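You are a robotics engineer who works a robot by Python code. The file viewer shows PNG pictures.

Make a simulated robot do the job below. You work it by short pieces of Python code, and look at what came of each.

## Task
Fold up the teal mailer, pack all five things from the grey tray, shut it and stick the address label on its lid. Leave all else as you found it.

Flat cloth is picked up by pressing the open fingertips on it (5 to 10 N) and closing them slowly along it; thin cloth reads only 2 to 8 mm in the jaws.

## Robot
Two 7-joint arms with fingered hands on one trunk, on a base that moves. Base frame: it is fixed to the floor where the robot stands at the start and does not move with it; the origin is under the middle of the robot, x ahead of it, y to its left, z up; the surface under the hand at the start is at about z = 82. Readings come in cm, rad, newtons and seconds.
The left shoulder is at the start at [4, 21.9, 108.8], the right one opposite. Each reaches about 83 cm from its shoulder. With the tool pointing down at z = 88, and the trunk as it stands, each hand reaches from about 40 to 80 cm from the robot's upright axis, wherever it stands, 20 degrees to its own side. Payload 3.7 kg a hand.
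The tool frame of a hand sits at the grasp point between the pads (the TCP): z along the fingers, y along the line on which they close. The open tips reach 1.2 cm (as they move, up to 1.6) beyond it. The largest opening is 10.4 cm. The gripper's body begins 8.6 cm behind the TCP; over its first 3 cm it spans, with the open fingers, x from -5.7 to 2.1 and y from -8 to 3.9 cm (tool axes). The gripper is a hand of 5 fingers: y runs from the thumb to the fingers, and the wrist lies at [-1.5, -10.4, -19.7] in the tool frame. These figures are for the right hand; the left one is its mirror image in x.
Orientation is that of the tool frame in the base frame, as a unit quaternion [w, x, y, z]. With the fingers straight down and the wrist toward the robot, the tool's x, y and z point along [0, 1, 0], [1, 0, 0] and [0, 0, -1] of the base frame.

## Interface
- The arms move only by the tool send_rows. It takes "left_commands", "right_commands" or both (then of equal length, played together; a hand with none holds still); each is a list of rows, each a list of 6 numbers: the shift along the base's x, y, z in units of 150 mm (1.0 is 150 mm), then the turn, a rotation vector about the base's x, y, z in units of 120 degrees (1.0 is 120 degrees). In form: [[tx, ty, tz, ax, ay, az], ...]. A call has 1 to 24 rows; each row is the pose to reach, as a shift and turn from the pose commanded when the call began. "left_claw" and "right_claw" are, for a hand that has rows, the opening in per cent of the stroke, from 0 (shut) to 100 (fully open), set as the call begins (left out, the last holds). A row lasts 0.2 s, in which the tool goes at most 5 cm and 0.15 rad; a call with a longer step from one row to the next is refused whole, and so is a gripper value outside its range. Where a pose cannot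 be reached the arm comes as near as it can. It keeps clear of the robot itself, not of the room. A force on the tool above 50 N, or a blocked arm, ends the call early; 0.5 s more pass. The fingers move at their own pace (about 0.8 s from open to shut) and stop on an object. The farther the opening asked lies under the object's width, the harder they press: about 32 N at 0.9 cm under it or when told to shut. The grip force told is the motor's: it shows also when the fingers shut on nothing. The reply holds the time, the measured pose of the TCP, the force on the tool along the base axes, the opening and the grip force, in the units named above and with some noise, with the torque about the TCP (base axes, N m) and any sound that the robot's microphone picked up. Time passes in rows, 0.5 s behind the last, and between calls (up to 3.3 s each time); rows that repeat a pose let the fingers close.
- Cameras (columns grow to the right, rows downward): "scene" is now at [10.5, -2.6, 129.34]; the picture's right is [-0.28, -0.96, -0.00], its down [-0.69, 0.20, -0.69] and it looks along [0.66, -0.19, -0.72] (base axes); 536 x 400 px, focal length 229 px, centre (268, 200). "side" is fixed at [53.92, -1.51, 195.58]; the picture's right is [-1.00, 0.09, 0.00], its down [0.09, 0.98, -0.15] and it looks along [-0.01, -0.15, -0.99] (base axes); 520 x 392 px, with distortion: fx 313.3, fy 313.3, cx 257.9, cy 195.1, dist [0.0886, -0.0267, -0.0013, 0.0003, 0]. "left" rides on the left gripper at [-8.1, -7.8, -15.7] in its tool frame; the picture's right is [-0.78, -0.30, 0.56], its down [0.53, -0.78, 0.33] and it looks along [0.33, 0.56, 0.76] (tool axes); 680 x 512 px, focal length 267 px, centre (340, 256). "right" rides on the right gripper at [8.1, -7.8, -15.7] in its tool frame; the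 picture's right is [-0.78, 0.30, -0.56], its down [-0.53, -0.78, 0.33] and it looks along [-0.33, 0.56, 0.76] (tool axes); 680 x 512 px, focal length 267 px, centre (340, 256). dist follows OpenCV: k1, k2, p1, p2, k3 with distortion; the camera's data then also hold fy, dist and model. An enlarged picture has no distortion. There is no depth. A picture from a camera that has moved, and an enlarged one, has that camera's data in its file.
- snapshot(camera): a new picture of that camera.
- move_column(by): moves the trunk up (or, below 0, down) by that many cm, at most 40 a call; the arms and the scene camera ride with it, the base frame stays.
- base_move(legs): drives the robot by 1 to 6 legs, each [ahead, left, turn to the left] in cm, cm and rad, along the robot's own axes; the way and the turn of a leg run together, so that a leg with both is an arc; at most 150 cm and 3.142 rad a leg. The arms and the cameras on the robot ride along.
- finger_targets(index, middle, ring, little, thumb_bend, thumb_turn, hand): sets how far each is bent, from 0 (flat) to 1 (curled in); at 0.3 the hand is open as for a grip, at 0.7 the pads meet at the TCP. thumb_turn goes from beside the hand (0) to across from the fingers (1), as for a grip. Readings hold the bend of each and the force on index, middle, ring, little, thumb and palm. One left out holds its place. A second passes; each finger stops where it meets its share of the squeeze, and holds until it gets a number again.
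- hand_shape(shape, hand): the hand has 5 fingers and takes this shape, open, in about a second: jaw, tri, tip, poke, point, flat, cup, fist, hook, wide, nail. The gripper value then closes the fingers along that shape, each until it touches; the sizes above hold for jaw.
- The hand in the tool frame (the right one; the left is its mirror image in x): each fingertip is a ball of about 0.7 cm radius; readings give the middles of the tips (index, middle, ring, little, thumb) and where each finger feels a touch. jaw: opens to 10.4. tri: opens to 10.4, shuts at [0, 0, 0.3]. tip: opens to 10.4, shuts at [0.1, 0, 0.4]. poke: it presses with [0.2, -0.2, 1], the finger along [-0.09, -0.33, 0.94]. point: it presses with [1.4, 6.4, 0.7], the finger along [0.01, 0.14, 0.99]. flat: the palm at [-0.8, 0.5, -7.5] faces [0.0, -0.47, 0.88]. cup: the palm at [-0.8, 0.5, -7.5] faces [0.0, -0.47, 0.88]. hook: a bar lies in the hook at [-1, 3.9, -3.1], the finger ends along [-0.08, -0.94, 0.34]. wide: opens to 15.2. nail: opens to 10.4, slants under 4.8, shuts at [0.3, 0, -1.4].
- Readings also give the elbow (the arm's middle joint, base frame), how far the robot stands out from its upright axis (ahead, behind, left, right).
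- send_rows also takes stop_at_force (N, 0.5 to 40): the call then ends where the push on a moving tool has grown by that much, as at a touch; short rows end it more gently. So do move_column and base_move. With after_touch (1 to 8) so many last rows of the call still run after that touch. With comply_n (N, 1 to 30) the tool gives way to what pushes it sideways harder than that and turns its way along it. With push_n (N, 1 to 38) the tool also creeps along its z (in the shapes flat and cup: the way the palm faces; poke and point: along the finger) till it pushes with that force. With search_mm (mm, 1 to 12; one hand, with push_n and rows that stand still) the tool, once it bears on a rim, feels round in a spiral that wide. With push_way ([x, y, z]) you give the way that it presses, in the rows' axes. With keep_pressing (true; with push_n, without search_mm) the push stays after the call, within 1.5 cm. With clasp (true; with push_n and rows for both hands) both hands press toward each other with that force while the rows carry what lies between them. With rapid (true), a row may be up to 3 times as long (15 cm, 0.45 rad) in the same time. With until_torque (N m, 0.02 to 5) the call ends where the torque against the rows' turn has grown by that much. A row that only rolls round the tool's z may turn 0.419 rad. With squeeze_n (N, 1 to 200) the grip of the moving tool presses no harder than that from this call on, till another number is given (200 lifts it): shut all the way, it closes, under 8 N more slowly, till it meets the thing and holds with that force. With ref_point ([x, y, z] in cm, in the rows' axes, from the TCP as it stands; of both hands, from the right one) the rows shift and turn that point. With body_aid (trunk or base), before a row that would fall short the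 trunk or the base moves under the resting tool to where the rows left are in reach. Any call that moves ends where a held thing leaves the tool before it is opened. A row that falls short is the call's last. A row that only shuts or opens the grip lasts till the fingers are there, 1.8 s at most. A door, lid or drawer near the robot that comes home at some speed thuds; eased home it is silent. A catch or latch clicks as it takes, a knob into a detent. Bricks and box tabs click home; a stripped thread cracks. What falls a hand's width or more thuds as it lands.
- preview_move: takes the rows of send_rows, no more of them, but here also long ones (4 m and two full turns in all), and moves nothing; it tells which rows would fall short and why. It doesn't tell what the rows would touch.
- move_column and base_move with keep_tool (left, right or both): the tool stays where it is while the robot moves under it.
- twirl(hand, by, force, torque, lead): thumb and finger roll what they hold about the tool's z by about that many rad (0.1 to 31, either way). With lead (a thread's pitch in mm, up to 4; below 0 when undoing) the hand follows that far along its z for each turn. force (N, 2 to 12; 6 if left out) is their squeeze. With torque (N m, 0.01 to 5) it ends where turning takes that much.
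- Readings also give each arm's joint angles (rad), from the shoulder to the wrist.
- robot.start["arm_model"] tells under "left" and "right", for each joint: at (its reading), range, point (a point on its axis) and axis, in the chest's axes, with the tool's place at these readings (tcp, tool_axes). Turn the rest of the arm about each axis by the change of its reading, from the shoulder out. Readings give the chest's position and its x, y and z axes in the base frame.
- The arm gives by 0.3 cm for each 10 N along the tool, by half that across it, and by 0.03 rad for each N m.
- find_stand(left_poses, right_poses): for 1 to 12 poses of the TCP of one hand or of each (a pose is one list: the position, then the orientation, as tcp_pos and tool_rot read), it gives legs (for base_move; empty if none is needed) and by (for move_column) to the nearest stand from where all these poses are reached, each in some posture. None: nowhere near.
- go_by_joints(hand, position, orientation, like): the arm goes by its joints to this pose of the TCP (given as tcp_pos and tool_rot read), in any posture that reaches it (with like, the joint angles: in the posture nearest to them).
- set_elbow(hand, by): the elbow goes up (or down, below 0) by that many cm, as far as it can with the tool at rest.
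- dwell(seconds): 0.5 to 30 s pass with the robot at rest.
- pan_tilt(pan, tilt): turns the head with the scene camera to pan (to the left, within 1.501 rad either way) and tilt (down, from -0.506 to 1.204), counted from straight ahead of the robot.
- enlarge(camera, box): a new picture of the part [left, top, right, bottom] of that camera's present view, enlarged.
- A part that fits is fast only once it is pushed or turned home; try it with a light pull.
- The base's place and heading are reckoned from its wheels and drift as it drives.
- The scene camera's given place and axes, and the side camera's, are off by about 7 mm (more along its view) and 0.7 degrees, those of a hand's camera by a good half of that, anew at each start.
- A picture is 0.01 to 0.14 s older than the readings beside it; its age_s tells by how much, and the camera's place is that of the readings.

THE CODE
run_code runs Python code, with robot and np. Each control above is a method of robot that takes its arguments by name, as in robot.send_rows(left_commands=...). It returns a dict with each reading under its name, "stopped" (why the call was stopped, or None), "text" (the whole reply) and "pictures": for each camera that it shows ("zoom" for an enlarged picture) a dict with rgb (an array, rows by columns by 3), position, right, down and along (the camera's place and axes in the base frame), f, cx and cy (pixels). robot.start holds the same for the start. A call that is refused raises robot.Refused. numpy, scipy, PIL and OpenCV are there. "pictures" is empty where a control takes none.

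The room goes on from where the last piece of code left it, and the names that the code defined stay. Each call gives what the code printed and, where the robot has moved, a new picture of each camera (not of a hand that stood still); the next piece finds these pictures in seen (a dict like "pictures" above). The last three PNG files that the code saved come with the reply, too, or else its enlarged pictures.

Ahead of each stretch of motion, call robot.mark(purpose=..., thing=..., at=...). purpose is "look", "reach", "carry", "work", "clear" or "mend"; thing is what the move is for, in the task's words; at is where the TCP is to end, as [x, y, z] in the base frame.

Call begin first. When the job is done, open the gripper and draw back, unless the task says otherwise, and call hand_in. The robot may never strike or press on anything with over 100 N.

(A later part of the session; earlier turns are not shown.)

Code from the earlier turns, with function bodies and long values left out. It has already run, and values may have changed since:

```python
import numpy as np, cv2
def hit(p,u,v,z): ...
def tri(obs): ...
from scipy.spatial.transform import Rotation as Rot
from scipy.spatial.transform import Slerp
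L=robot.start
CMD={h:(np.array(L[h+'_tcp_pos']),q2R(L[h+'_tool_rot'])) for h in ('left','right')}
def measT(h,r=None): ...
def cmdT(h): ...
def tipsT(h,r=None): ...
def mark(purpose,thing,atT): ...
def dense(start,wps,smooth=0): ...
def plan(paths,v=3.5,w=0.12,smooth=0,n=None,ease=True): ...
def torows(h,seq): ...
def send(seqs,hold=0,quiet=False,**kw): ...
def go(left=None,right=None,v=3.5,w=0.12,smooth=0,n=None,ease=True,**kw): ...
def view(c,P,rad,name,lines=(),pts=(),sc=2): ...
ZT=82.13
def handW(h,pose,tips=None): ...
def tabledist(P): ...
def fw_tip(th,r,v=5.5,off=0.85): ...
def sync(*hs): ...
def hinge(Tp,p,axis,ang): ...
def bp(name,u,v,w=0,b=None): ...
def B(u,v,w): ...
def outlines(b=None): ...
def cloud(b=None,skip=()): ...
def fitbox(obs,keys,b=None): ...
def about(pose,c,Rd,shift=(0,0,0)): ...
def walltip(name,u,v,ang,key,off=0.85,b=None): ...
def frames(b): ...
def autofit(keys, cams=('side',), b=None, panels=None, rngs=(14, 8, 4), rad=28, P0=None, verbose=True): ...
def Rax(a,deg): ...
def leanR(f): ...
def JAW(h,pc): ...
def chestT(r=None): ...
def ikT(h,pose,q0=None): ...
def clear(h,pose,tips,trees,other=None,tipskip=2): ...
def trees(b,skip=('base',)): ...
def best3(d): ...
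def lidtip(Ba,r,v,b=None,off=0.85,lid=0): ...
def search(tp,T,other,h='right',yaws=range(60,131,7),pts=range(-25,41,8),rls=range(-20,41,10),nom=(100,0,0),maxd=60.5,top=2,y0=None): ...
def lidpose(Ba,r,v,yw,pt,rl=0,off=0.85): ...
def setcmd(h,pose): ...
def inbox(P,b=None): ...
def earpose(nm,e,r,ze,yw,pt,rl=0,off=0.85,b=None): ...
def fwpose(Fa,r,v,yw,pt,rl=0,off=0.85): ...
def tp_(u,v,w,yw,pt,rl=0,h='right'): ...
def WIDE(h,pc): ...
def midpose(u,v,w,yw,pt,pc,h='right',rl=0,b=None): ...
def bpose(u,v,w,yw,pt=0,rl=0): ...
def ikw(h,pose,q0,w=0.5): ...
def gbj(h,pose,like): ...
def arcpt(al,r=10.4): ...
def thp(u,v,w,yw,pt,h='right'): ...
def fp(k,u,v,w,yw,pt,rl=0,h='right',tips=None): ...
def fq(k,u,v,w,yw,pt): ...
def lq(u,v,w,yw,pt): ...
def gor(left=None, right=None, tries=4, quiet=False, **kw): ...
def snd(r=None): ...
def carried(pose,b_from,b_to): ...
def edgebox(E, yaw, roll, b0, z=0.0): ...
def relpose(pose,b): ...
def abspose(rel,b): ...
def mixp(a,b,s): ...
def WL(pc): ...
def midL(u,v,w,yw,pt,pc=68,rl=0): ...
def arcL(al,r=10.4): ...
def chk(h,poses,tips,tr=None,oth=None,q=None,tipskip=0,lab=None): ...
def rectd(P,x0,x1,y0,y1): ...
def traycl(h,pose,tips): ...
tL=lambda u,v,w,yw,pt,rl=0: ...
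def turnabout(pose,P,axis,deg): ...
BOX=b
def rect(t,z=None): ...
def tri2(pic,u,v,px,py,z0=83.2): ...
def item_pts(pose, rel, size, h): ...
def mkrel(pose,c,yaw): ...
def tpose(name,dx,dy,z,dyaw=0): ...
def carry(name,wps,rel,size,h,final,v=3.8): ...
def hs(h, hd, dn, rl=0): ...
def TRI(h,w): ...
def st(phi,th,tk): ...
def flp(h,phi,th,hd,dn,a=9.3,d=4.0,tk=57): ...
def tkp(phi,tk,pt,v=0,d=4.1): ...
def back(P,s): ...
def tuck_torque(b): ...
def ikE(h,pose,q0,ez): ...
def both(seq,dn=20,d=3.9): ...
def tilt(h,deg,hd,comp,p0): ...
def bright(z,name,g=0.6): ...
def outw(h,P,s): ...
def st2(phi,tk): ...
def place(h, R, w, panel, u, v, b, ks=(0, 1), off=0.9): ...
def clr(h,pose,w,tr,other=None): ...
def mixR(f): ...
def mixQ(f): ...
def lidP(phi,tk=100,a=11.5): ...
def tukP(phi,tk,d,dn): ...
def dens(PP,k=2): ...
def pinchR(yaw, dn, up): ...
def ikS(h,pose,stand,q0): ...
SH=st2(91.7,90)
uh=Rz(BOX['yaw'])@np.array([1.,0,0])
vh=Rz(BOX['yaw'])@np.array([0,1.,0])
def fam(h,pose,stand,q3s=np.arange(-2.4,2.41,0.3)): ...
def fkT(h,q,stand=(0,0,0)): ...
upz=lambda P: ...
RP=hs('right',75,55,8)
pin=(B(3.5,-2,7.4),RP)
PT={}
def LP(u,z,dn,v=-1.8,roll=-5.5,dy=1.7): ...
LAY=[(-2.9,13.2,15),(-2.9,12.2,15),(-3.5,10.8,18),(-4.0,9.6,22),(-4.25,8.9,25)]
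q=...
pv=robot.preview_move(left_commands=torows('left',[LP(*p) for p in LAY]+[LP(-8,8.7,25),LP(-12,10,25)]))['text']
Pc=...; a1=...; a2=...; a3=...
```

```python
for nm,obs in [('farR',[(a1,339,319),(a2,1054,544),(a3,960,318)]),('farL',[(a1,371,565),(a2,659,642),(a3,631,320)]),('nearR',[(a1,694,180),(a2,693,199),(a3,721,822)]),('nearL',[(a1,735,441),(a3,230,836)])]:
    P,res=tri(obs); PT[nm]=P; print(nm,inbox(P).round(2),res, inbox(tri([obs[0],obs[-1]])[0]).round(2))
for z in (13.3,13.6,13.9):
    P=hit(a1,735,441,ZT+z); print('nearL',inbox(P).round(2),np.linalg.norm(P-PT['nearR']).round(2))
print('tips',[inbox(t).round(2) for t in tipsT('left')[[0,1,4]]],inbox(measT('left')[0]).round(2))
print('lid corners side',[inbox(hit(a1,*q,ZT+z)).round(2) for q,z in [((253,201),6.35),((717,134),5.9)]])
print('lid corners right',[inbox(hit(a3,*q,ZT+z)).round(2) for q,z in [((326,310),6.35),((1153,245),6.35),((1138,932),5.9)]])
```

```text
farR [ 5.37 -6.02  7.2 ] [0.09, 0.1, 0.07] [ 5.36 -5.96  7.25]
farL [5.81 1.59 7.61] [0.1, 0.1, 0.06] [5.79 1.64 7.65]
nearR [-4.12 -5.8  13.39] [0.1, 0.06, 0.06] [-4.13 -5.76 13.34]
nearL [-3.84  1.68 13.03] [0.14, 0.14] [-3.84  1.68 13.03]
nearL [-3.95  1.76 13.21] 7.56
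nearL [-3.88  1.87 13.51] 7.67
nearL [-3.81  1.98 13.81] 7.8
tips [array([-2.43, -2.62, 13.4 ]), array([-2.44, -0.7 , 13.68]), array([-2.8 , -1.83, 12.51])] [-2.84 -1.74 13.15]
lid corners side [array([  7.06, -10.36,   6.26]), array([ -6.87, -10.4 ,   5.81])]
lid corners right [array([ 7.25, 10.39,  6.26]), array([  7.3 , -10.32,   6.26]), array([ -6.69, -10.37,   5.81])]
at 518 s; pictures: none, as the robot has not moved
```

```python
LAY=[(-2.75,12.7,15),(-2.75,12.0,15),(-3.35,10.8,18),(-3.85,9.7,22),(-4.1,9.0,25)]
WL=[LP(*p,dy=3.1) for p in LAY]
pv=robot.preview_move(left_commands=torows('left',WL))['text']; print(pv[:100])
if pv.startswith('every row'):
    mark('carry','address label',WL[-1][0])
    go(left=WL,v=0.6,w=0.04,smooth=0,stop_at_force=5)
    Pc=B(0,-2,7.5)
    a1=view('side',Pc,11,'a.png'); a2=view('left',Pc,8,'b.png'); a3=view('right',Pc,10,'c.png')
```

```text
every row is in reach
left fingertips at the last pose, as now bent (base frame): [[35.1, -43.8, 91.
t 520.5 stopped: None | chest [-10.9 -29.5 106.1]
  left T [ 38.36 -39.67  91.17] dcmd [ 0.11  0.09 -0.05] drot 0.008 F [ 0.7 -0.1 -0.7] w 0.11 ff [4.8, 3.0, 0.1, 0.1, 7.7, 0.1] elb [ 16. -15.  86.] q [ 0.84 -0.17 -1.44  1.57 -1.01 -1.84  1.39]
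  right T [ 47.77 -52.93  96.57] dcmd [ 0.15 -0.35 -0.06] drot 0.004 F [-0.2 -1.1  0.4] w 0.57 ff [0.0, 0.0, 0.0, 0.0, 0.1, 0.0] elb [ 12. -75. 100.] q [ 1.23  0.9  -0.83  1.6   1.29 -1.24  1.  ]
  > left_touch: [[-0.7, -0.25, 0.29], [0.81, 0.2, 0.27], -, -, [-0.15, -0.17, 0.31]]
  > left joints allow a turn about the tool's z of: [4.014, -0.175]
at 520 s; pictures: scene, left, side, a.png, b.png, c.png
```

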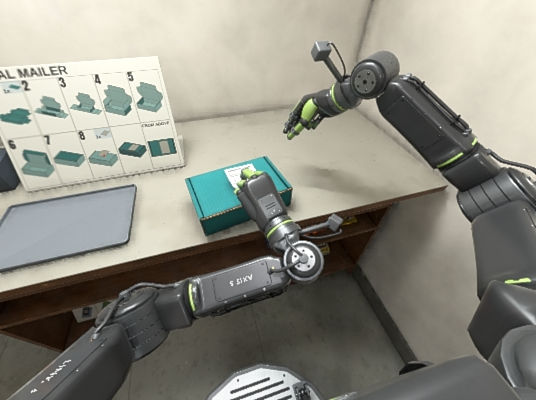

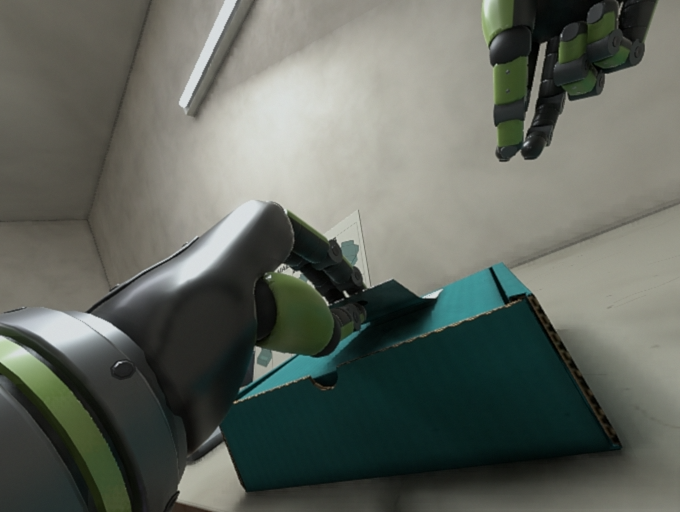

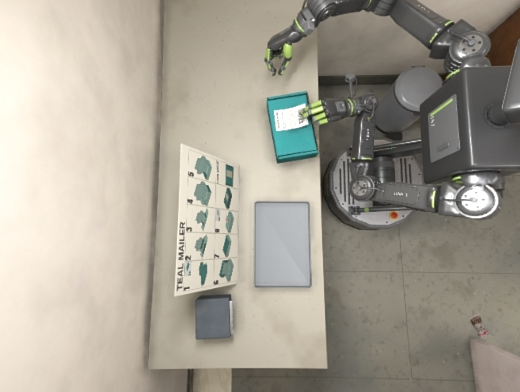

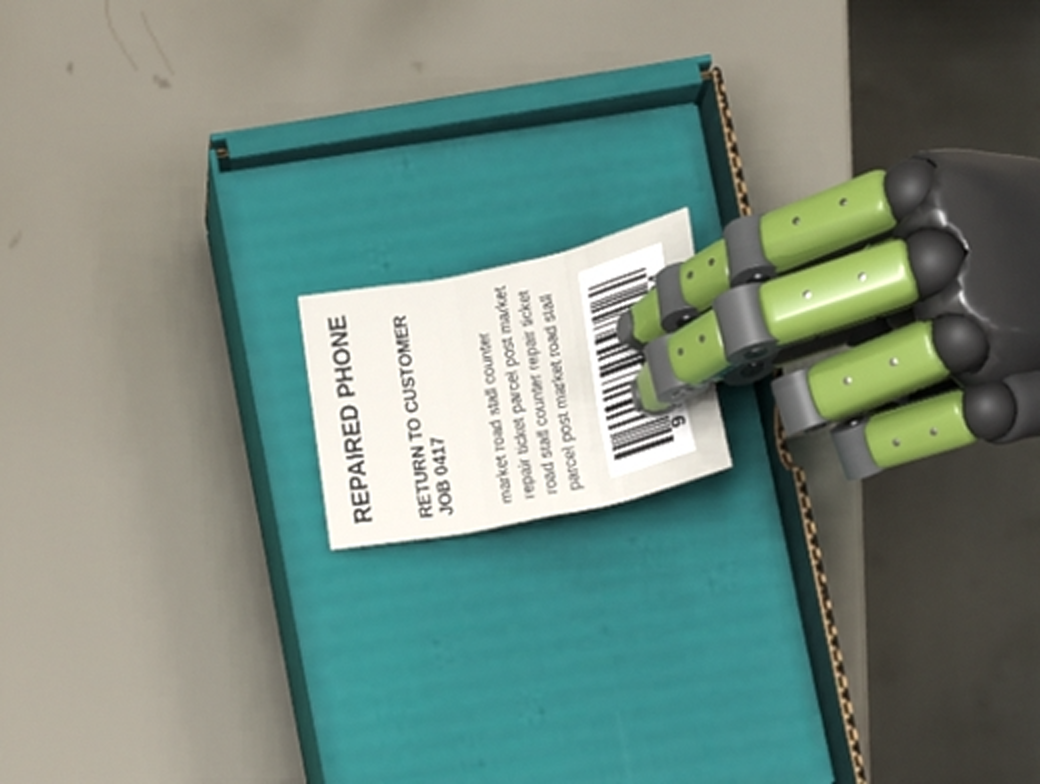

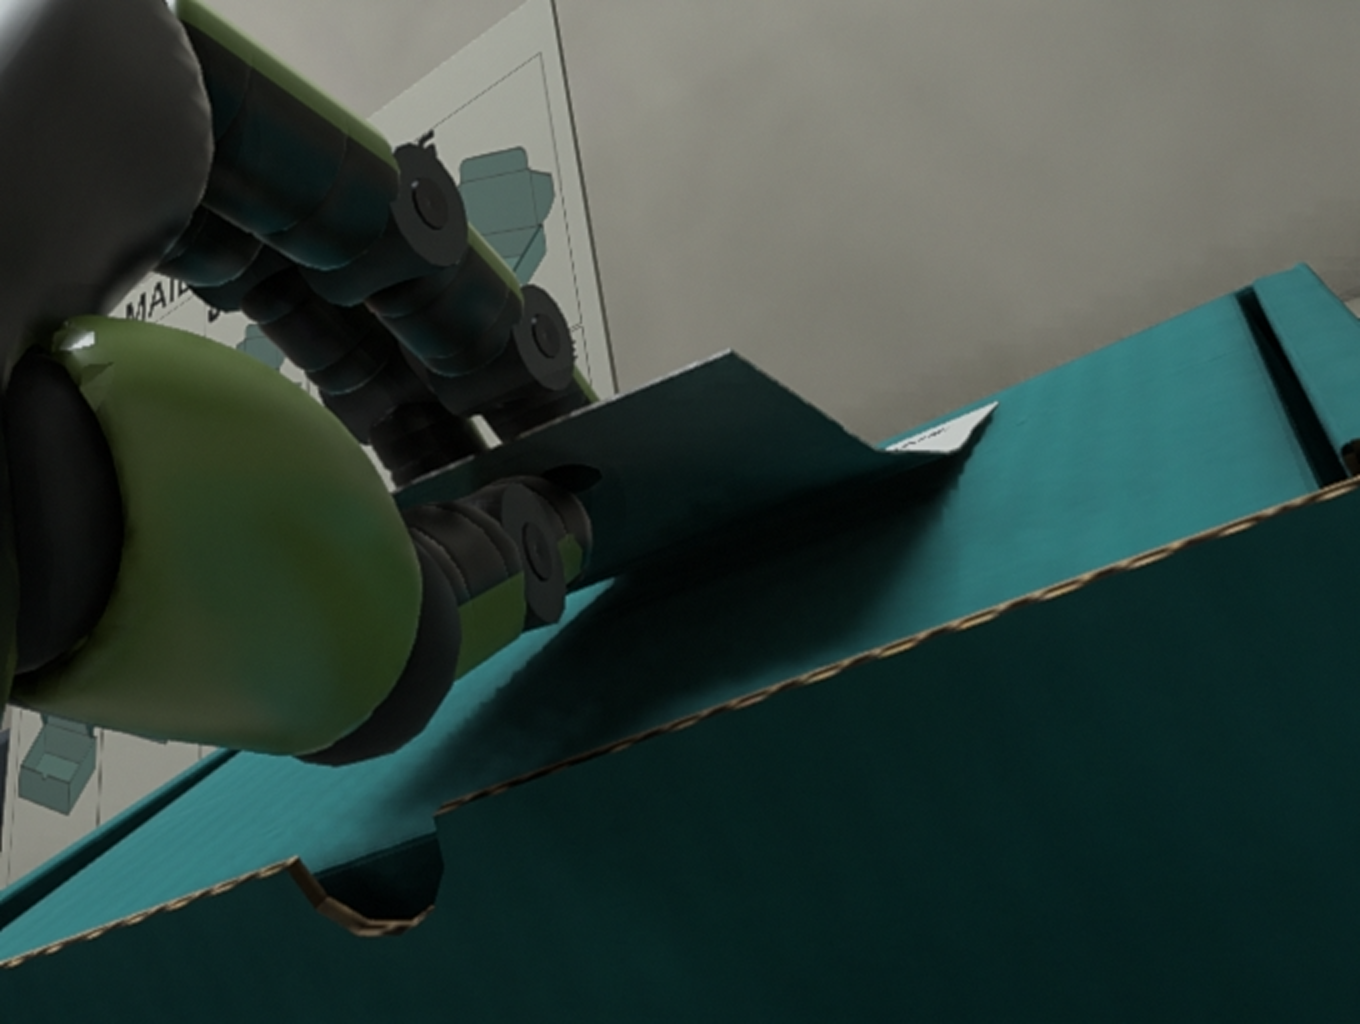

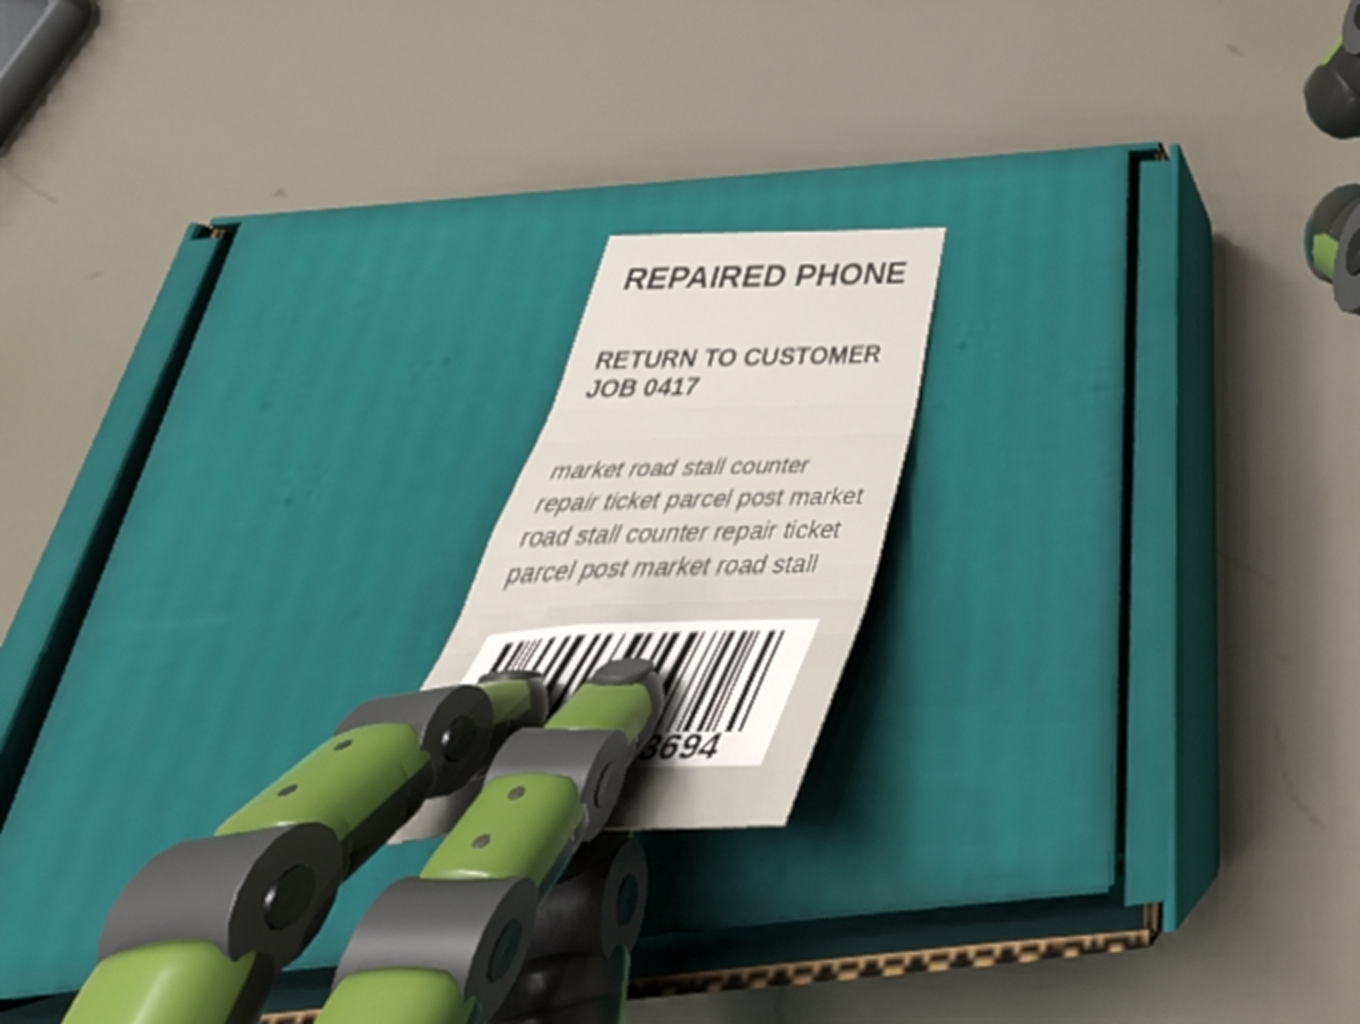

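```python
print('side far',[inbox(hit(a1,*q,ZT+6.36)).round(2) for q in [(298,297),(331,549)]],'edge pts',[inbox(hit(a1,*q,ZT+6.3)).round(2) for q in [(420,283),(440,537)]])
print('right far',[inbox(hit(a3,*q,ZT+6.36)).round(2) for q in [(945,228),(610,236)]])
print('right lid',[inbox(hit(a3,*q,ZT+z)).round(2) for q,z in [((241,218),6.35),((1129,150),6.35),((1110,890),5.9)]])
for nm,obs in [('nearR',[(a1,688,208),(a2,737,353),(a3,786,825)]),('nearL',[(a1,733,466),(a3,386,844)])]:
    P,res=tri(obs); print(nm,inbox(P).round(2),res)
print('tips',[inbox(t).round(2) for t in tipsT('left')[[0,1,4]]],inbox(measT('left')[0]).round(2))
print(np.array(L['right_fingertips']).round(2), (np.array(L['right_fingertips'])@RP.T).round(2))
```

```text
side far [array([ 5.55, -6.28,  6.27]), array([5.91, 1.25, 6.27])] edge pts [array([ 2.04, -6.16,  6.21]), array([2.8 , 1.38, 6.21])]
right far [array([ 5.75, -6.15,  6.27]), array([6.18, 1.57, 6.27])]
right lid [array([ 7.32, 10.4 ,  6.26]), array([  7.33, -10.33,   6.26]), array([ -6.7 , -10.32,   5.81])]
nearR [-5.14 -5.77  9.33] [0.07, 0.06, 0.09]
nearL [-5.09  1.38  8.27] [0.19, 0.19]
tips [array([-3.51, -2.59,  9.13]), array([-3.52, -0.67,  9.4 ]), array([-4.06, -1.82,  8.32])] [-3.98 -1.73  8.95]
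[[ 0.86  1.07  0.42]
 [-0.92  1.07  0.43]
 [-2.47 -0.68 -5.48]
 [-3.63 -0.82 -6.22]
 [ 0.1  -1.02  0.23]] [[ 1.25  0.7   0.06]
 [ 0.87 -0.71 -0.96]
 [-1.49 -4.95  3.14]
 [-1.92 -6.27  3.1 ]
 [-0.96  0.42 -0.05]]
at 520 s; pictures: none, as the robot has not moved
```

```python
RP=hs('right',80,55,8)
tM=np.array([-0.92,1.07,0.43])
def RPt(u,v,h=0,R=None):
    R=RP if R is None else R
    zl=6.35-(7.05-u)/13.9*0.45
    return (B(u,v,zl+0.06+0.77+h)-R@tM,R)
Lf=LP(-4.1,9.0,25,v=-1.75,dy=5.6)
oth=handW('left',Lf)
for u in (4.0,4.5,5.0): print(u,clear('right',RPt(u,-2,0),None,{},oth,0))
WR=[RPt(4.8,-8,3.5),RPt(4.5,-2.0,1.2)]
sq=plan({'right':WR},v=2.5,w=0.1,smooth=1); n=len(sq['right'])
sq['left']=plan({'left':[Lf]},n=n)['left']
print(n,[round(float(clear('right',p,None,trees(SH),oth,0)['other']),1) for p in sq['right']])
pv=robot.preview_move(left_commands=torows('left',sq['left']),right_commands=torows('right',sq['right']))['text']; print(pv[:100])
if pv.startswith('every row') and clear('right',RPt(4.5,-2,0),None,{},oth,0)['other']>1.5:
    mark('reach','address label',RPt(4.5,-2,0)[0])
    send(sq)
    Pc=B(0,-2,7.5)
    a1=view('side',Pc,11,'a.png'); a2=view('left',Pc,8,'b.png'); a3=view('right',Pc,10,'c.png')
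```

```text
4.0 {'table': np.float64(6.331258992805758), 'other': np.float64(2.494144608540303)}
4.5 {'table': np.float64(6.347446043165476), 'other': np.float64(2.9666419396269843)}
5.0 {'table': np.float64(6.363633093525181), 'other': np.float64(3.4343681309354386)}
8 [12.1, 10.2, 8.5, 7.0, 5.5, 4.2, 3.5, 3.3]
every row is in reach
left fingertips at the last pose, as now bent (base frame): [[35.2, -43.7, 91.
t 522.5 stopped: None | chest [-10.9 -29.5 106.1]
  left T [ 38.41 -39.66  91.13] dcmd [ 0.16  0.05 -0.09] drot 0.007 F [ 0.2 -0.1  0.6] w 0.11 ff [4.7, 3.0, 0.0, 0.0, 7.6, 0.1] elb [ 16. -16.  86.] q [ 0.84 -0.2  -1.44  1.52 -1.03 -1.87  1.38]
  right T [ 45.84 -38.17  91.09] dcmd [-0.   -0.28 -0.3 ] drot 0.003 F [ 0.1  0.1 -0.2] w 0.57 ff [0.0, 0.1, 0.0, 0.1, 0.0, 0.1] elb [ 17. -70.  97.] q [ 1.17  0.67 -0.96  1.74  1.04 -1.2   1.27]
  > left_touch: [[-0.76, -0.23, 0.24], [0.82, 0.23, 0.34], -, -, [-0.17, -0.11, 0.22]]
  > left joints allow a turn about the tool's z of: [3.491, -0.175]
  > right joints allow a turn about the tool's z of: [2.269, -2.443]
at 523 s; pictures: scene, right, side, a.png, b.png, c.png
```

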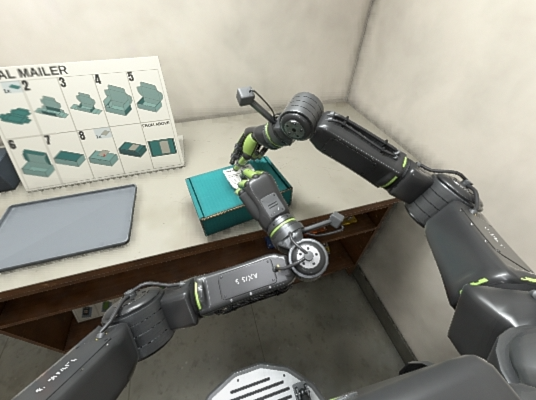

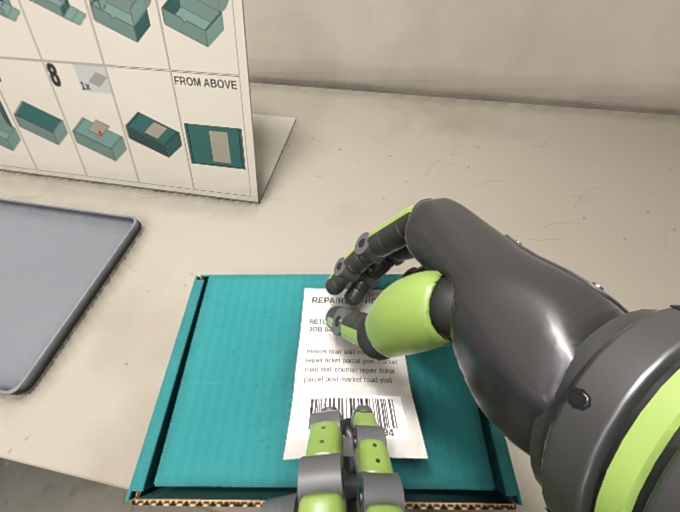

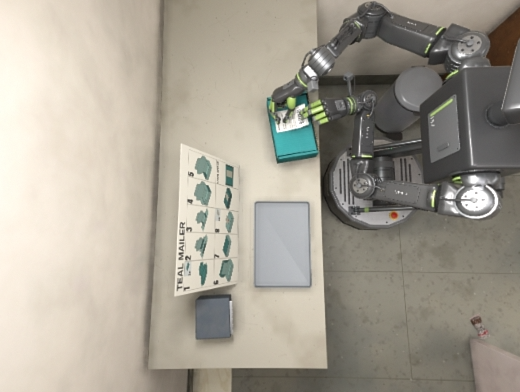

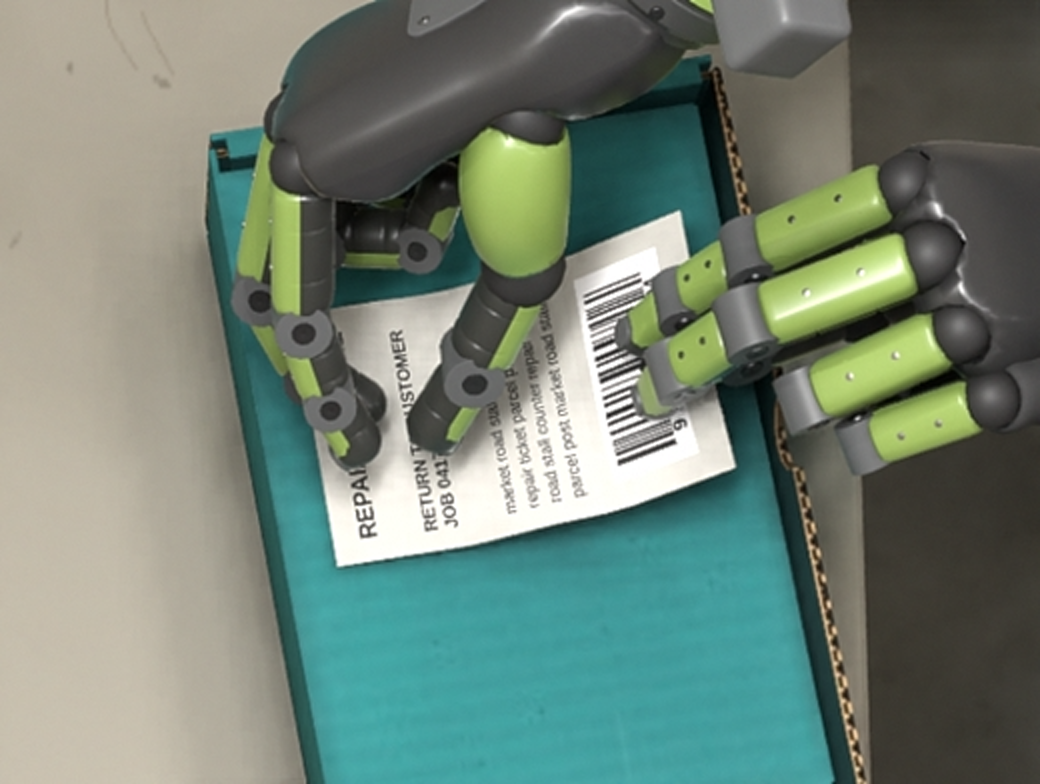

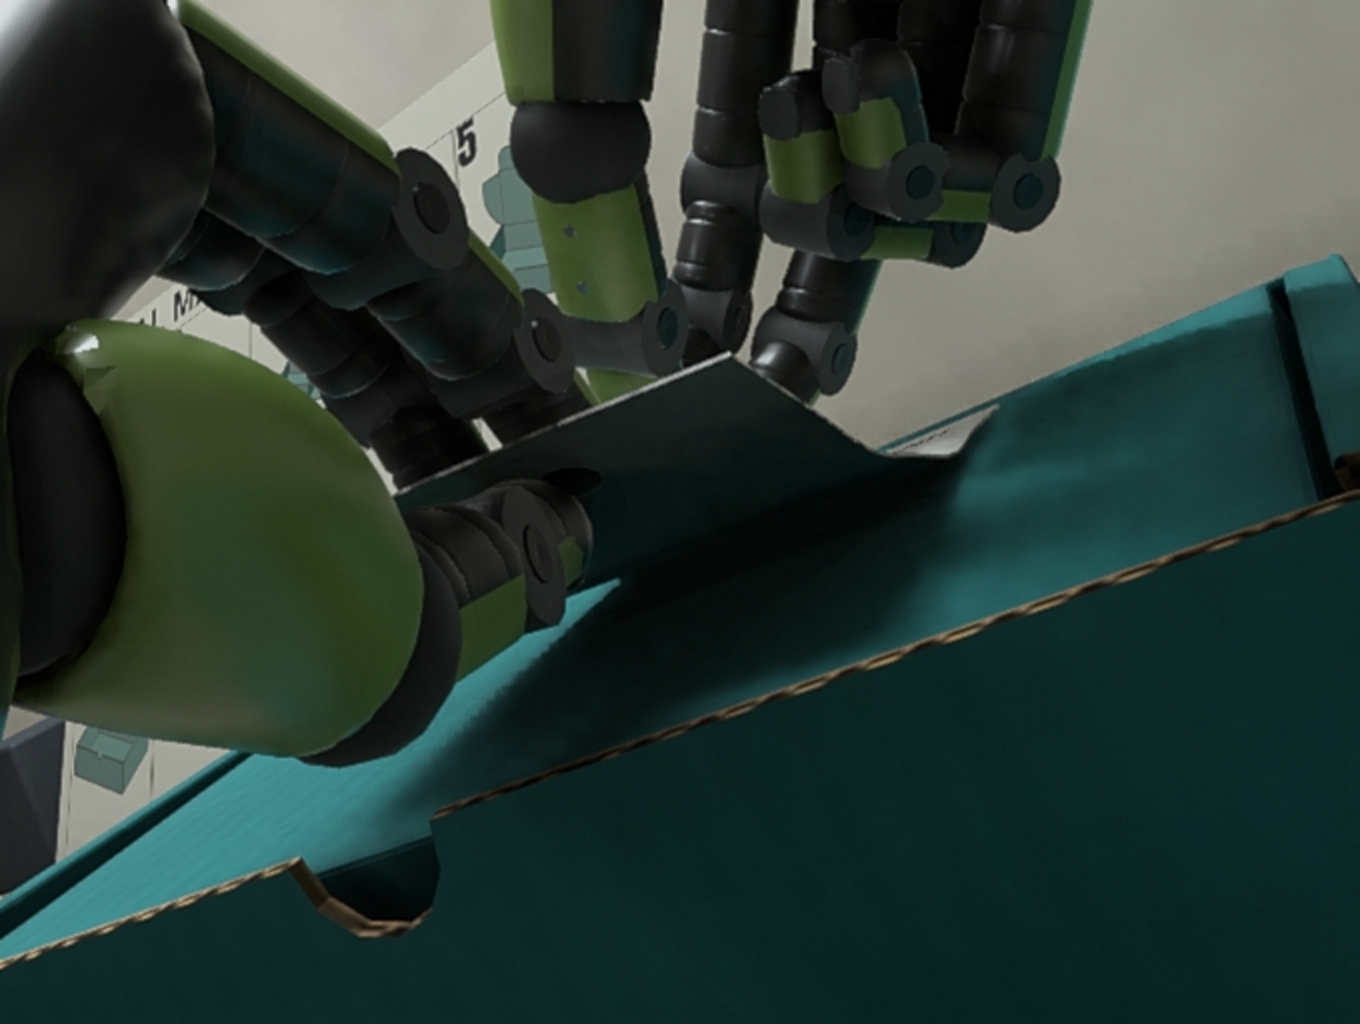

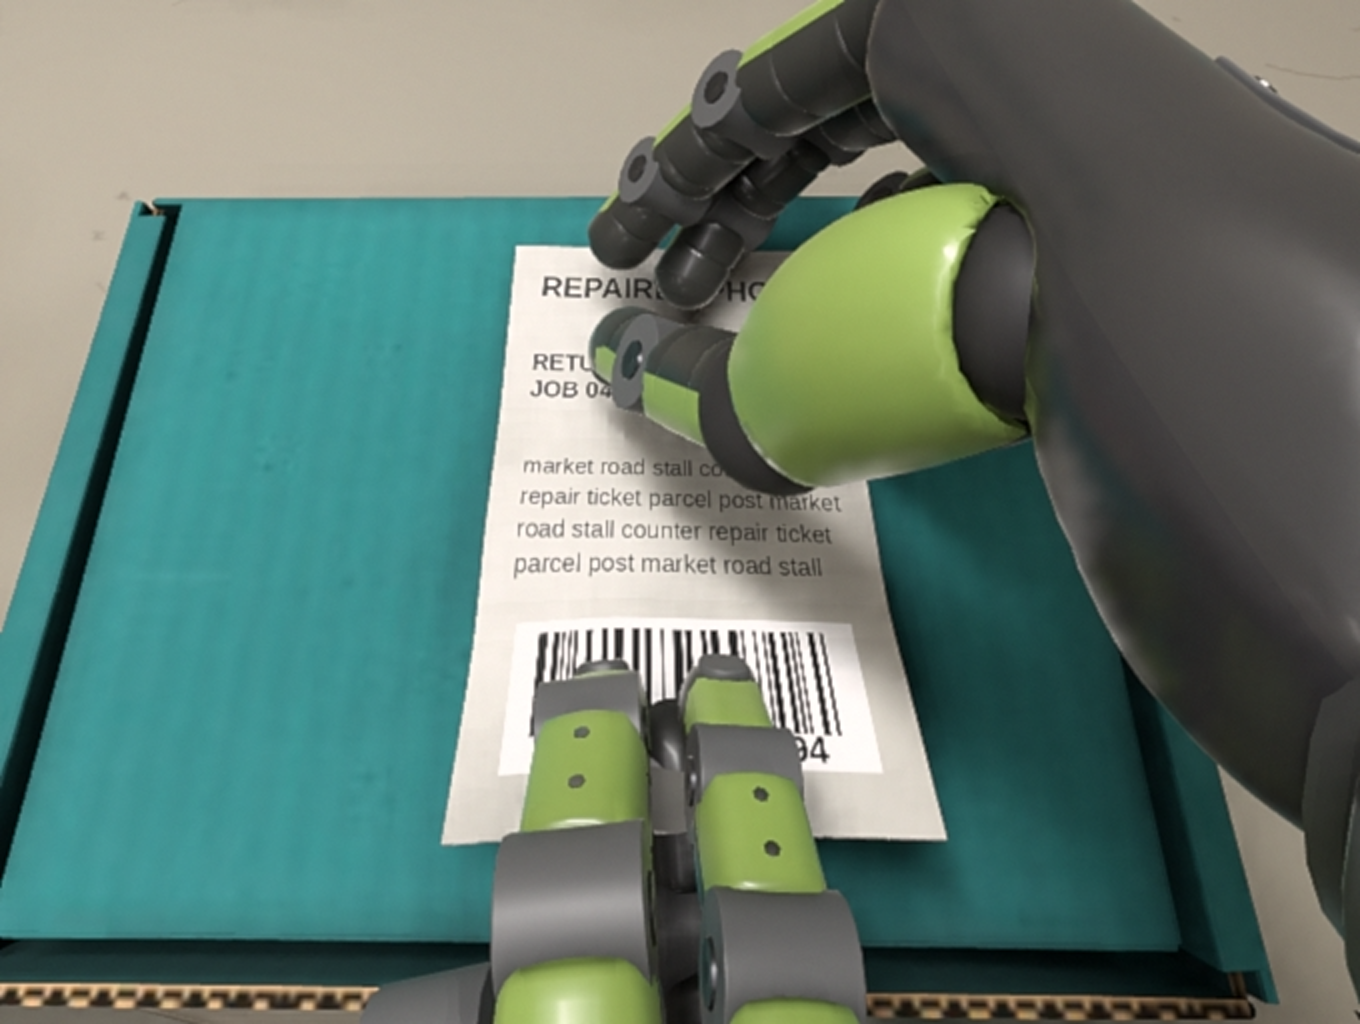

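```python
pr,Rr_=cmdT('right')
mark('work','address label',RPt(4.3,-2,0)[0])
send({'right':[(pr-uh*0.2+vh*0.2,Rr_)]*8},push_n=5,push_way=[0,0,-1],keep_pressing=True)
print(L['text'][:900]); print('tips',[inbox(t).round(2) for t in tipsT('right')[[0,1,4]]])
a2=view('left',Pc,8,'b.png'); a3=view('right',Pc,10,'c.png')
```

```text
t 524.5 stopped: None | chest [-10.9 -29.4 106.1]
  left T [ 38.4  -39.65  91.13] dcmd [ 0.15  0.06 -0.09] drot 0.007 F [-0.6 -0.4  1.2] w 0.11 ff [4.7, 2.9, 0.0, 0.0, 7.5, 0.1] elb [ 16. -16.  86.] q [ 0.84 -0.2  -1.44  1.52 -1.03 -1.87  1.38]
  right T [ 45.61 -37.89  90.27] dcmd [0. 0. 0.] drot 0.000 F [1.  0.5 4.8] w 0.6 ff [0.0, 5.0, 0.0, 0.1, 0.1, 0.0] elb [ 17. -70.  97.] q [ 1.15  0.67 -0.97  1.75  1.02 -1.18  1.28]
  > left_touch: [[-0.86, -0.16, 0.18], [0.88, 0.14, 0.3], -, -, [-0.14, -0.07, 0.31]]
  > right_touch: [-, [-1.3, 0.7, 1.11], -, -, -]
  > right joints allow a turn about the tool's z of: [2.269, -2.443]
time_s: 524.5
left_tcp_pos: [34.65, -42.97, 91.13]
left_tool_rot: [0.362, 0.513, 0.671, 0.394]
left_ft_force: [-0.6, -0.3, 1.2]
left_mean force: [-0.03, -0.3, 0.01]
left_torque: [-0.01, -0.01, 0.0]
left_width: 0.11
left_gripper_force: 9.9
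left_shape: tri
left_bend: [0.71, 0.7, 1.0, 1.0, 0.71, 1.0]
left_finger forces: [4.7, 2.9, 0.0, 0.0, 7.5, 0.1]
left_fingertips: [[-0.92, 0.26, 0.3], [0.97, 0.72, 0.27], [2.52, -0.35, -6.47], [3.73, -0.55, -7.08], [-0.03, -0.61, 0.2]]
left_touch: [[-0.86, -0.16, 0.18], [0.88, 0.14, 0.3], -, -, [-0.14, -0.07, 0.31]]
left_joint angles: [0.838, -0.199, -1.44, 1.524, -1.026, -1.868, 1.381]
left_elbow: [14.78, -16.92, 85.86]
right_tcp_pos: [41.99, -41.87, 90.27]
right_tool_rot: [-0.217, 0.749, 0.589, 0.212]
right_ft_force: [1.0, 0.4, 4.8]
right_mean force: [0.68, 0.01, 2.39]
right_still pressing with: 5
right_torque: [-0.02, -0.05, -0.02]
right_width: 0.6
rig
tips [array([ 4.77, -0.59,  8.12]), array([ 4.22, -2.  ,  7.18]), array([ 2.54, -0.69,  8.  ])]
at 525 s; pictures: scene, right, side, b.png, c.png
```

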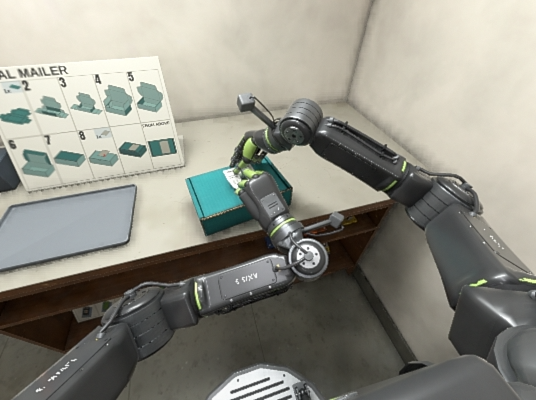

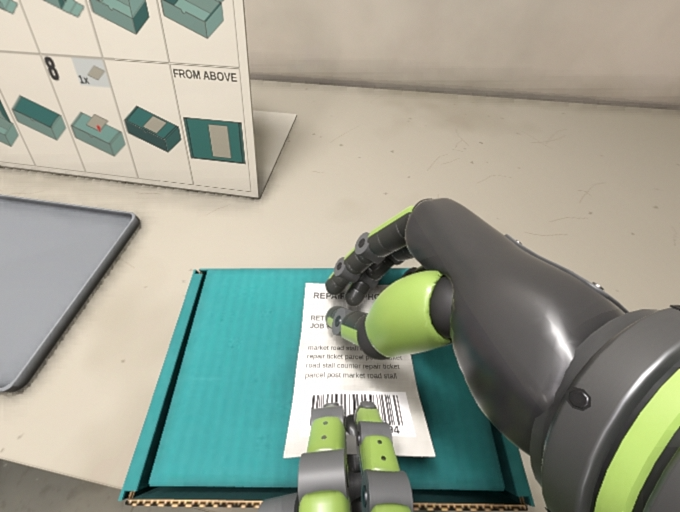

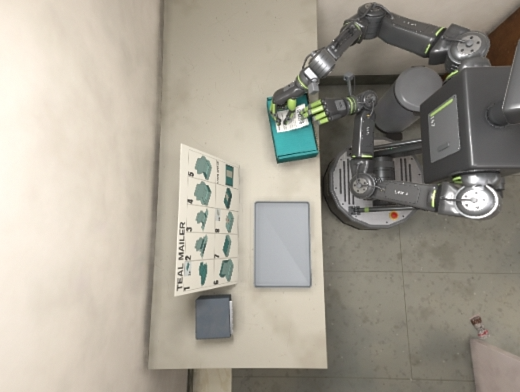

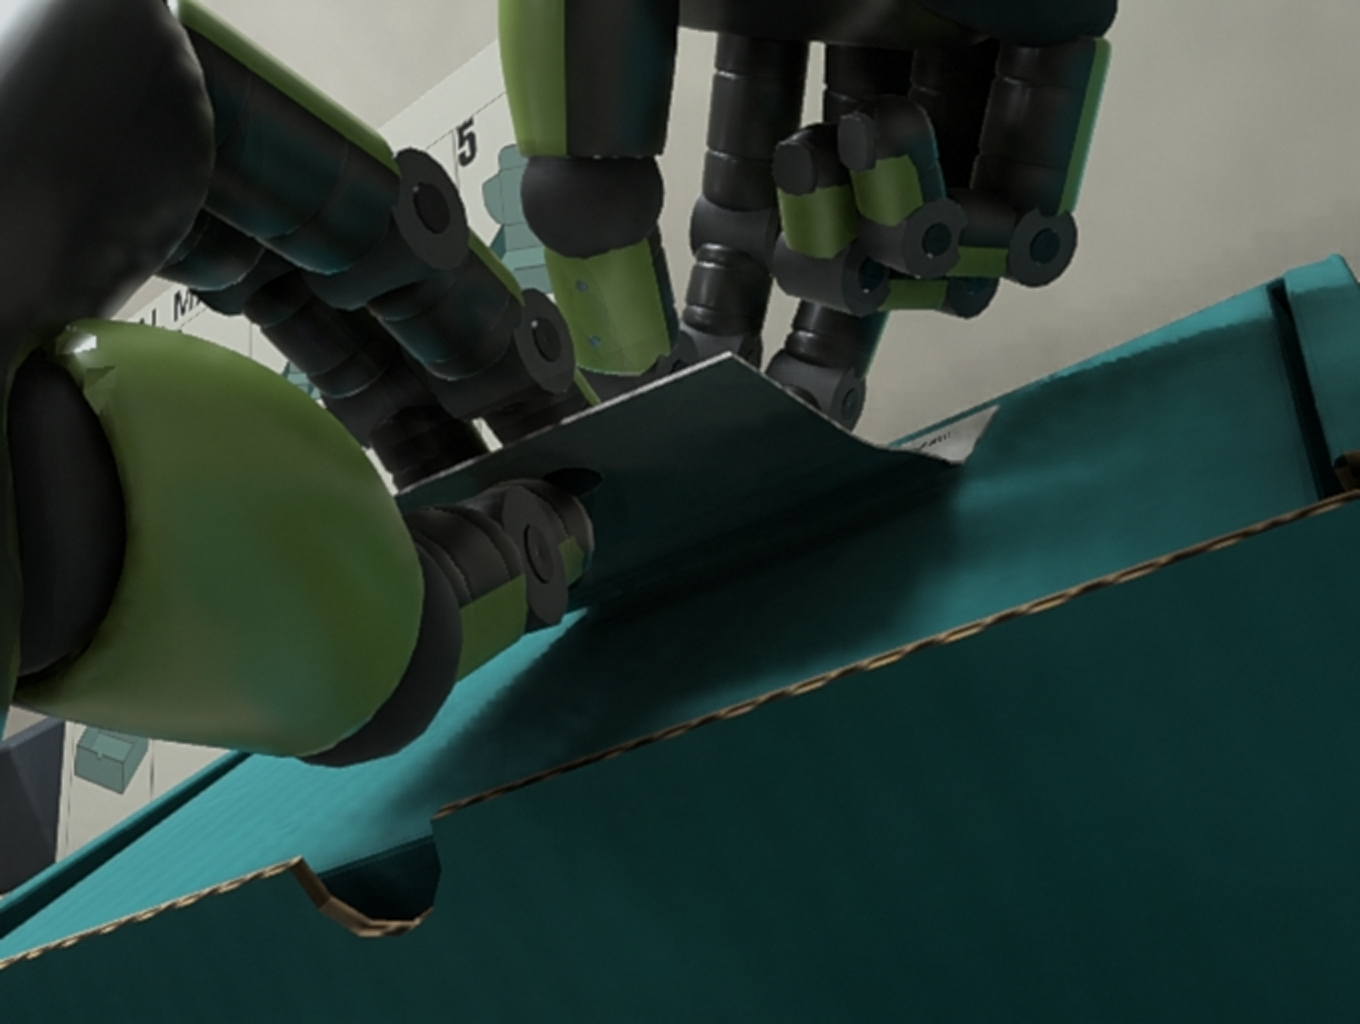

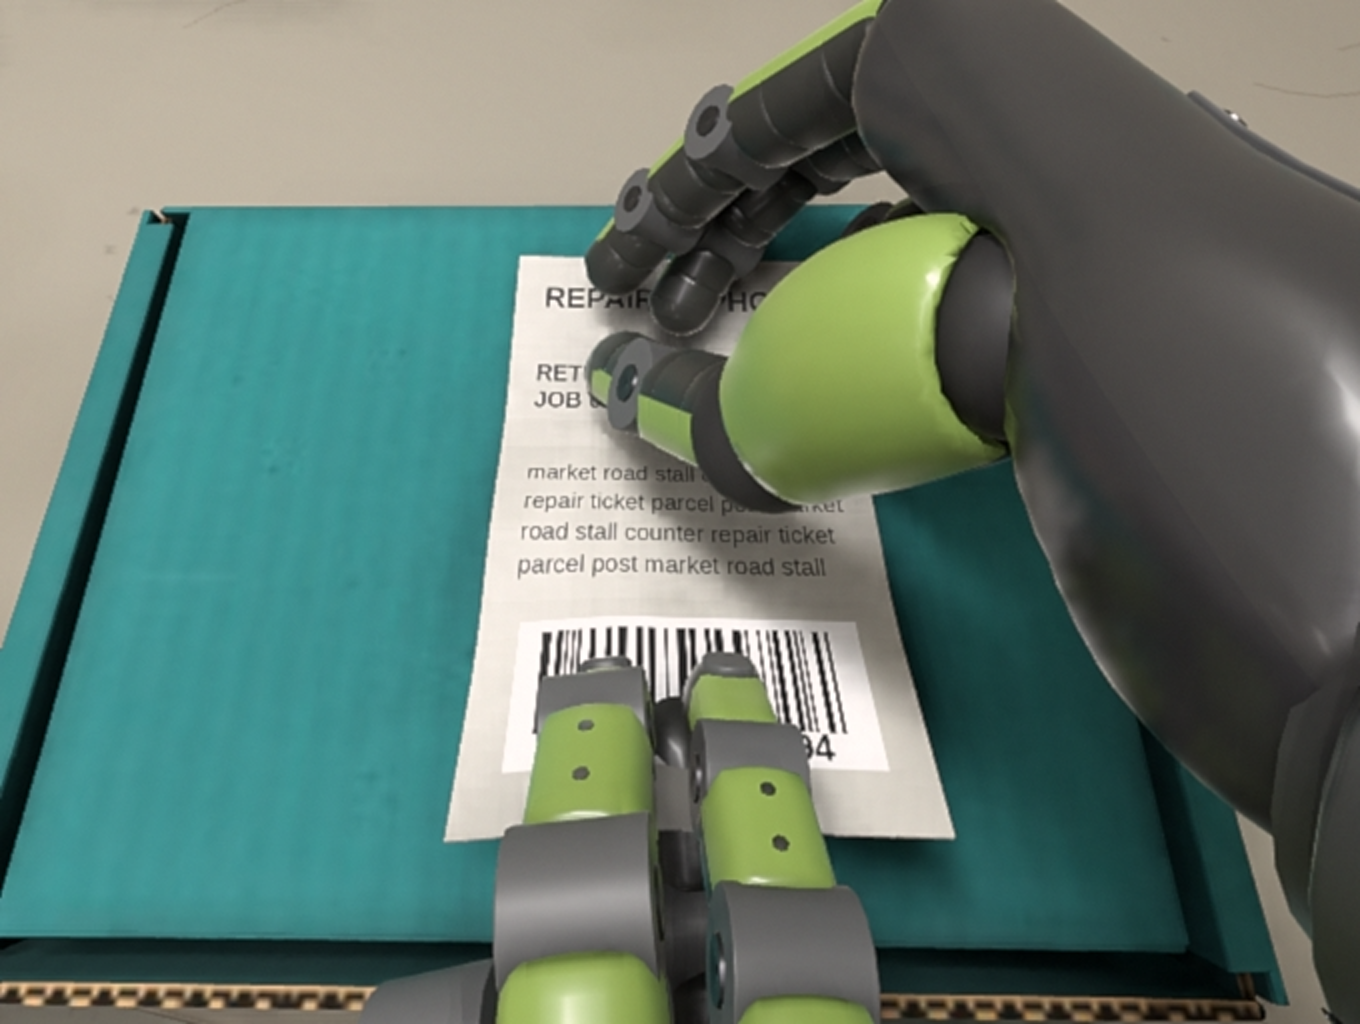

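```python
def LQ(u,z,v=-1.75): return LP(u,z,25,v=v,dy=5.6)
rows=[LQ(-4.15,9.2),LQ(-4.2,9.35),LQ(-4.5,9.35),LQ(-5.3,9.3),LQ(-6.5,9.3),LQ(-8.2,9.5,-1.3),LQ(-9.8,10.2,0.2)]
REST_L=(np.array([37,-6,100.]),pinchR(-8,30,False))
save=CMD['left']; setcmd('left',rows[-1]) if False else None
P_,Rs_=dense(rows[-1],[(B(-9,9,14),mixp(rows[-1],REST_L,0.35)[1]),REST_L],1)
ds=np.r_[0,np.cumsum(np.linalg.norm(np.diff(P_,axis=0),axis=1))]; m=int(np.ceil(ds[-1]/3.8))+1
wt=np.ones(m); wt[0]=0.75; wt[-1]=0.45; t=np.cumsum(wt)/wt.sum()*ds[-1]*0.99999
Rr=Slerp(ds+np.arange(len(ds))*1e-9,Rs_)(t).as_matrix()
rows+= [(np.array([np.interp(a,ds,P_[:,k]) for k in range(3)]),Rr[i]) for i,a in enumerate(t)]
othR=handW('right',measT('right')); q=None; ok=True
for i,p in enumerate(rows):
    q,e,pts,mg=ikT('left',p,q); c=clear('left',p,TRI('left',1.0),trees(SH),othR,0)
    print(i,p[0].round(1),'e%.2f mg%.2f'%(e,mg),best3(c),'oth %.1f'%c['other'])
pv=robot.preview_move(left_commands=torows('left',rows))['text']; print(pv[:200])
```

```text
0 [ 38.2 -39.7  91.4] e0.01 mg0.14 F 0.3, lid 0.6, tuck 0.6 oth 1.9
1 [ 38.2 -39.7  91.6] e0.01 mg0.13 F 0.4, lid 0.8, tuck 0.8 oth 1.9
2 [ 37.9 -39.8  91.6] e0.01 mg0.13 F 0.4, lid 0.8, tuck 0.8 oth 2.2
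3 [ 37.1 -39.9  91.5] e0.01 mg0.13 F 0.5, lid 0.9, tuck 0.9 oth 3.0
4 [ 35.9 -40.1  91.5] e0.01 mg0.12 F 0.6, tuck 1.2, lid 1.2 oth 4.1
5 [ 34.1 -39.9  91.7] e0.01 mg0.11 F 1.6, lid 2.3, tuck 2.3 oth 5.5
6 [ 32.3 -38.7  92.4] e0.01 mg0.13 F 3.1, tuck 3.9, lid 3.9 oth 7.0
7 [ 32.1 -36.4  93.4] e0.00 mg0.20 F 3.7, tuck 4.5, lid 4.5 oth 8.0
8 [ 31.9 -33.3  94.7] e0.00 mg0.28 F 4.7, lid 5.4, tuck 5.4 oth 9.6
9 [ 31.7 -30.2  96. ] e0.00 mg0.32 F 5.7, tL 6.0, iL 6.0 oth 11.6
10 [ 32.3 -27.   96.6] e0.00 mg0.21 sL 5.8, tL 5.9, iL 6.0 oth 13.0
11 [ 33.  -23.7  97.1] e0.01 mg0.11 sL 7.0, tL 7.0, F 7.2 oth 15.0
12 [ 33.8 -20.5  97.7] e0.01 mg0.03 sL 9.1, tL 9.1, F 9.4 oth 17.3
13 [ 34.5 -17.2  98.2] e0.53 mg0.00 tL 11.8, sL 11.8, F 12.1 oth 19.9
14 [ 35.2 -14.   98.7] e1.20 mg0.00 table 14.0, tL 14.7, sL 14.7 oth 22.7
15 [ 35.9 -10.7  99.2] e1.03 mg0.00 table 14.5, sL 17.6, tL 17.6 oth 25.6
16 [36.7 -7.5 99.8] e0.02 mg0.00 table 15.1, sL 20.6, tL 20.6 oth 28.7
17 [ 37.  -6. 100.] e0.01 mg0.03 table 15.3, tL 22.0, sL 22.0 oth 30.0
left hand would fall short: row 14, 15, 16, 17, 18 (row 14: joint 4 at its end (1 is at the shoulder); short by 1.7 cm and 0.017 rad; another posture of the arm reaches the last pose; with body_aid th
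at 525 s; pictures: scene, side
```

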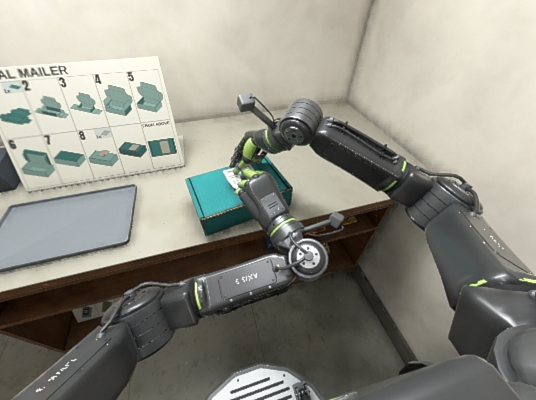

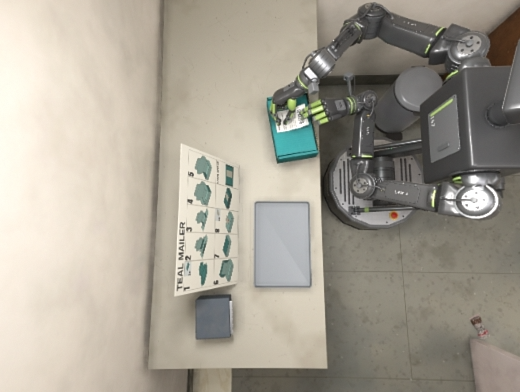

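```python
mark('clear','address label',rows[6][0])
send({'left':rows[:7]},left_claw=11)
print(L['text'].count('still pressing'))
a1=view('side',Pc,11,'a.png'); a2=view('left',Pc,9,'b.png'); a3=view('right',Pc,10,'c.png')
```

```text
t 526.4 stopped: None | chest [-11.  -29.5 106.1]
  left T [ 32.4  -38.8   92.28] dcmd [ 0.1  -0.07 -0.14] drot 0.010 F [-0.  -0.9  0.4] w 1.15 ff [0.1, 0.0, 0.0, 0.0, 0.7, 0.1] elb [ 15. -16.  84.] q [ 0.76 -0.2  -1.49  1.71 -1.15 -1.98  1.23]
  right T [ 45.43 -38.08  90.29] dcmd [-0.18 -0.19  0.02] drot 0.006 F [-2.4  0.3  5.6] w 0.55 ff [0.0, 5.6, 0.0, 0.0, 0.0, 0.1] elb [ 17. -70.  97.] q [ 1.15  0.67 -0.97  1.75  1.02 -1.18  1.28]
  > left_touch: [-, -, -, -, [-0.15, -0.29, -0.01]]
  > right_touch: [-, [-1.26, 0.73, 1.07], -, -, -]
  > left joints allow a turn about the tool's z of: [4.014, -0.175]
1
at 526 s; pictures: scene, left, side, a.png, b.png, c.png
```

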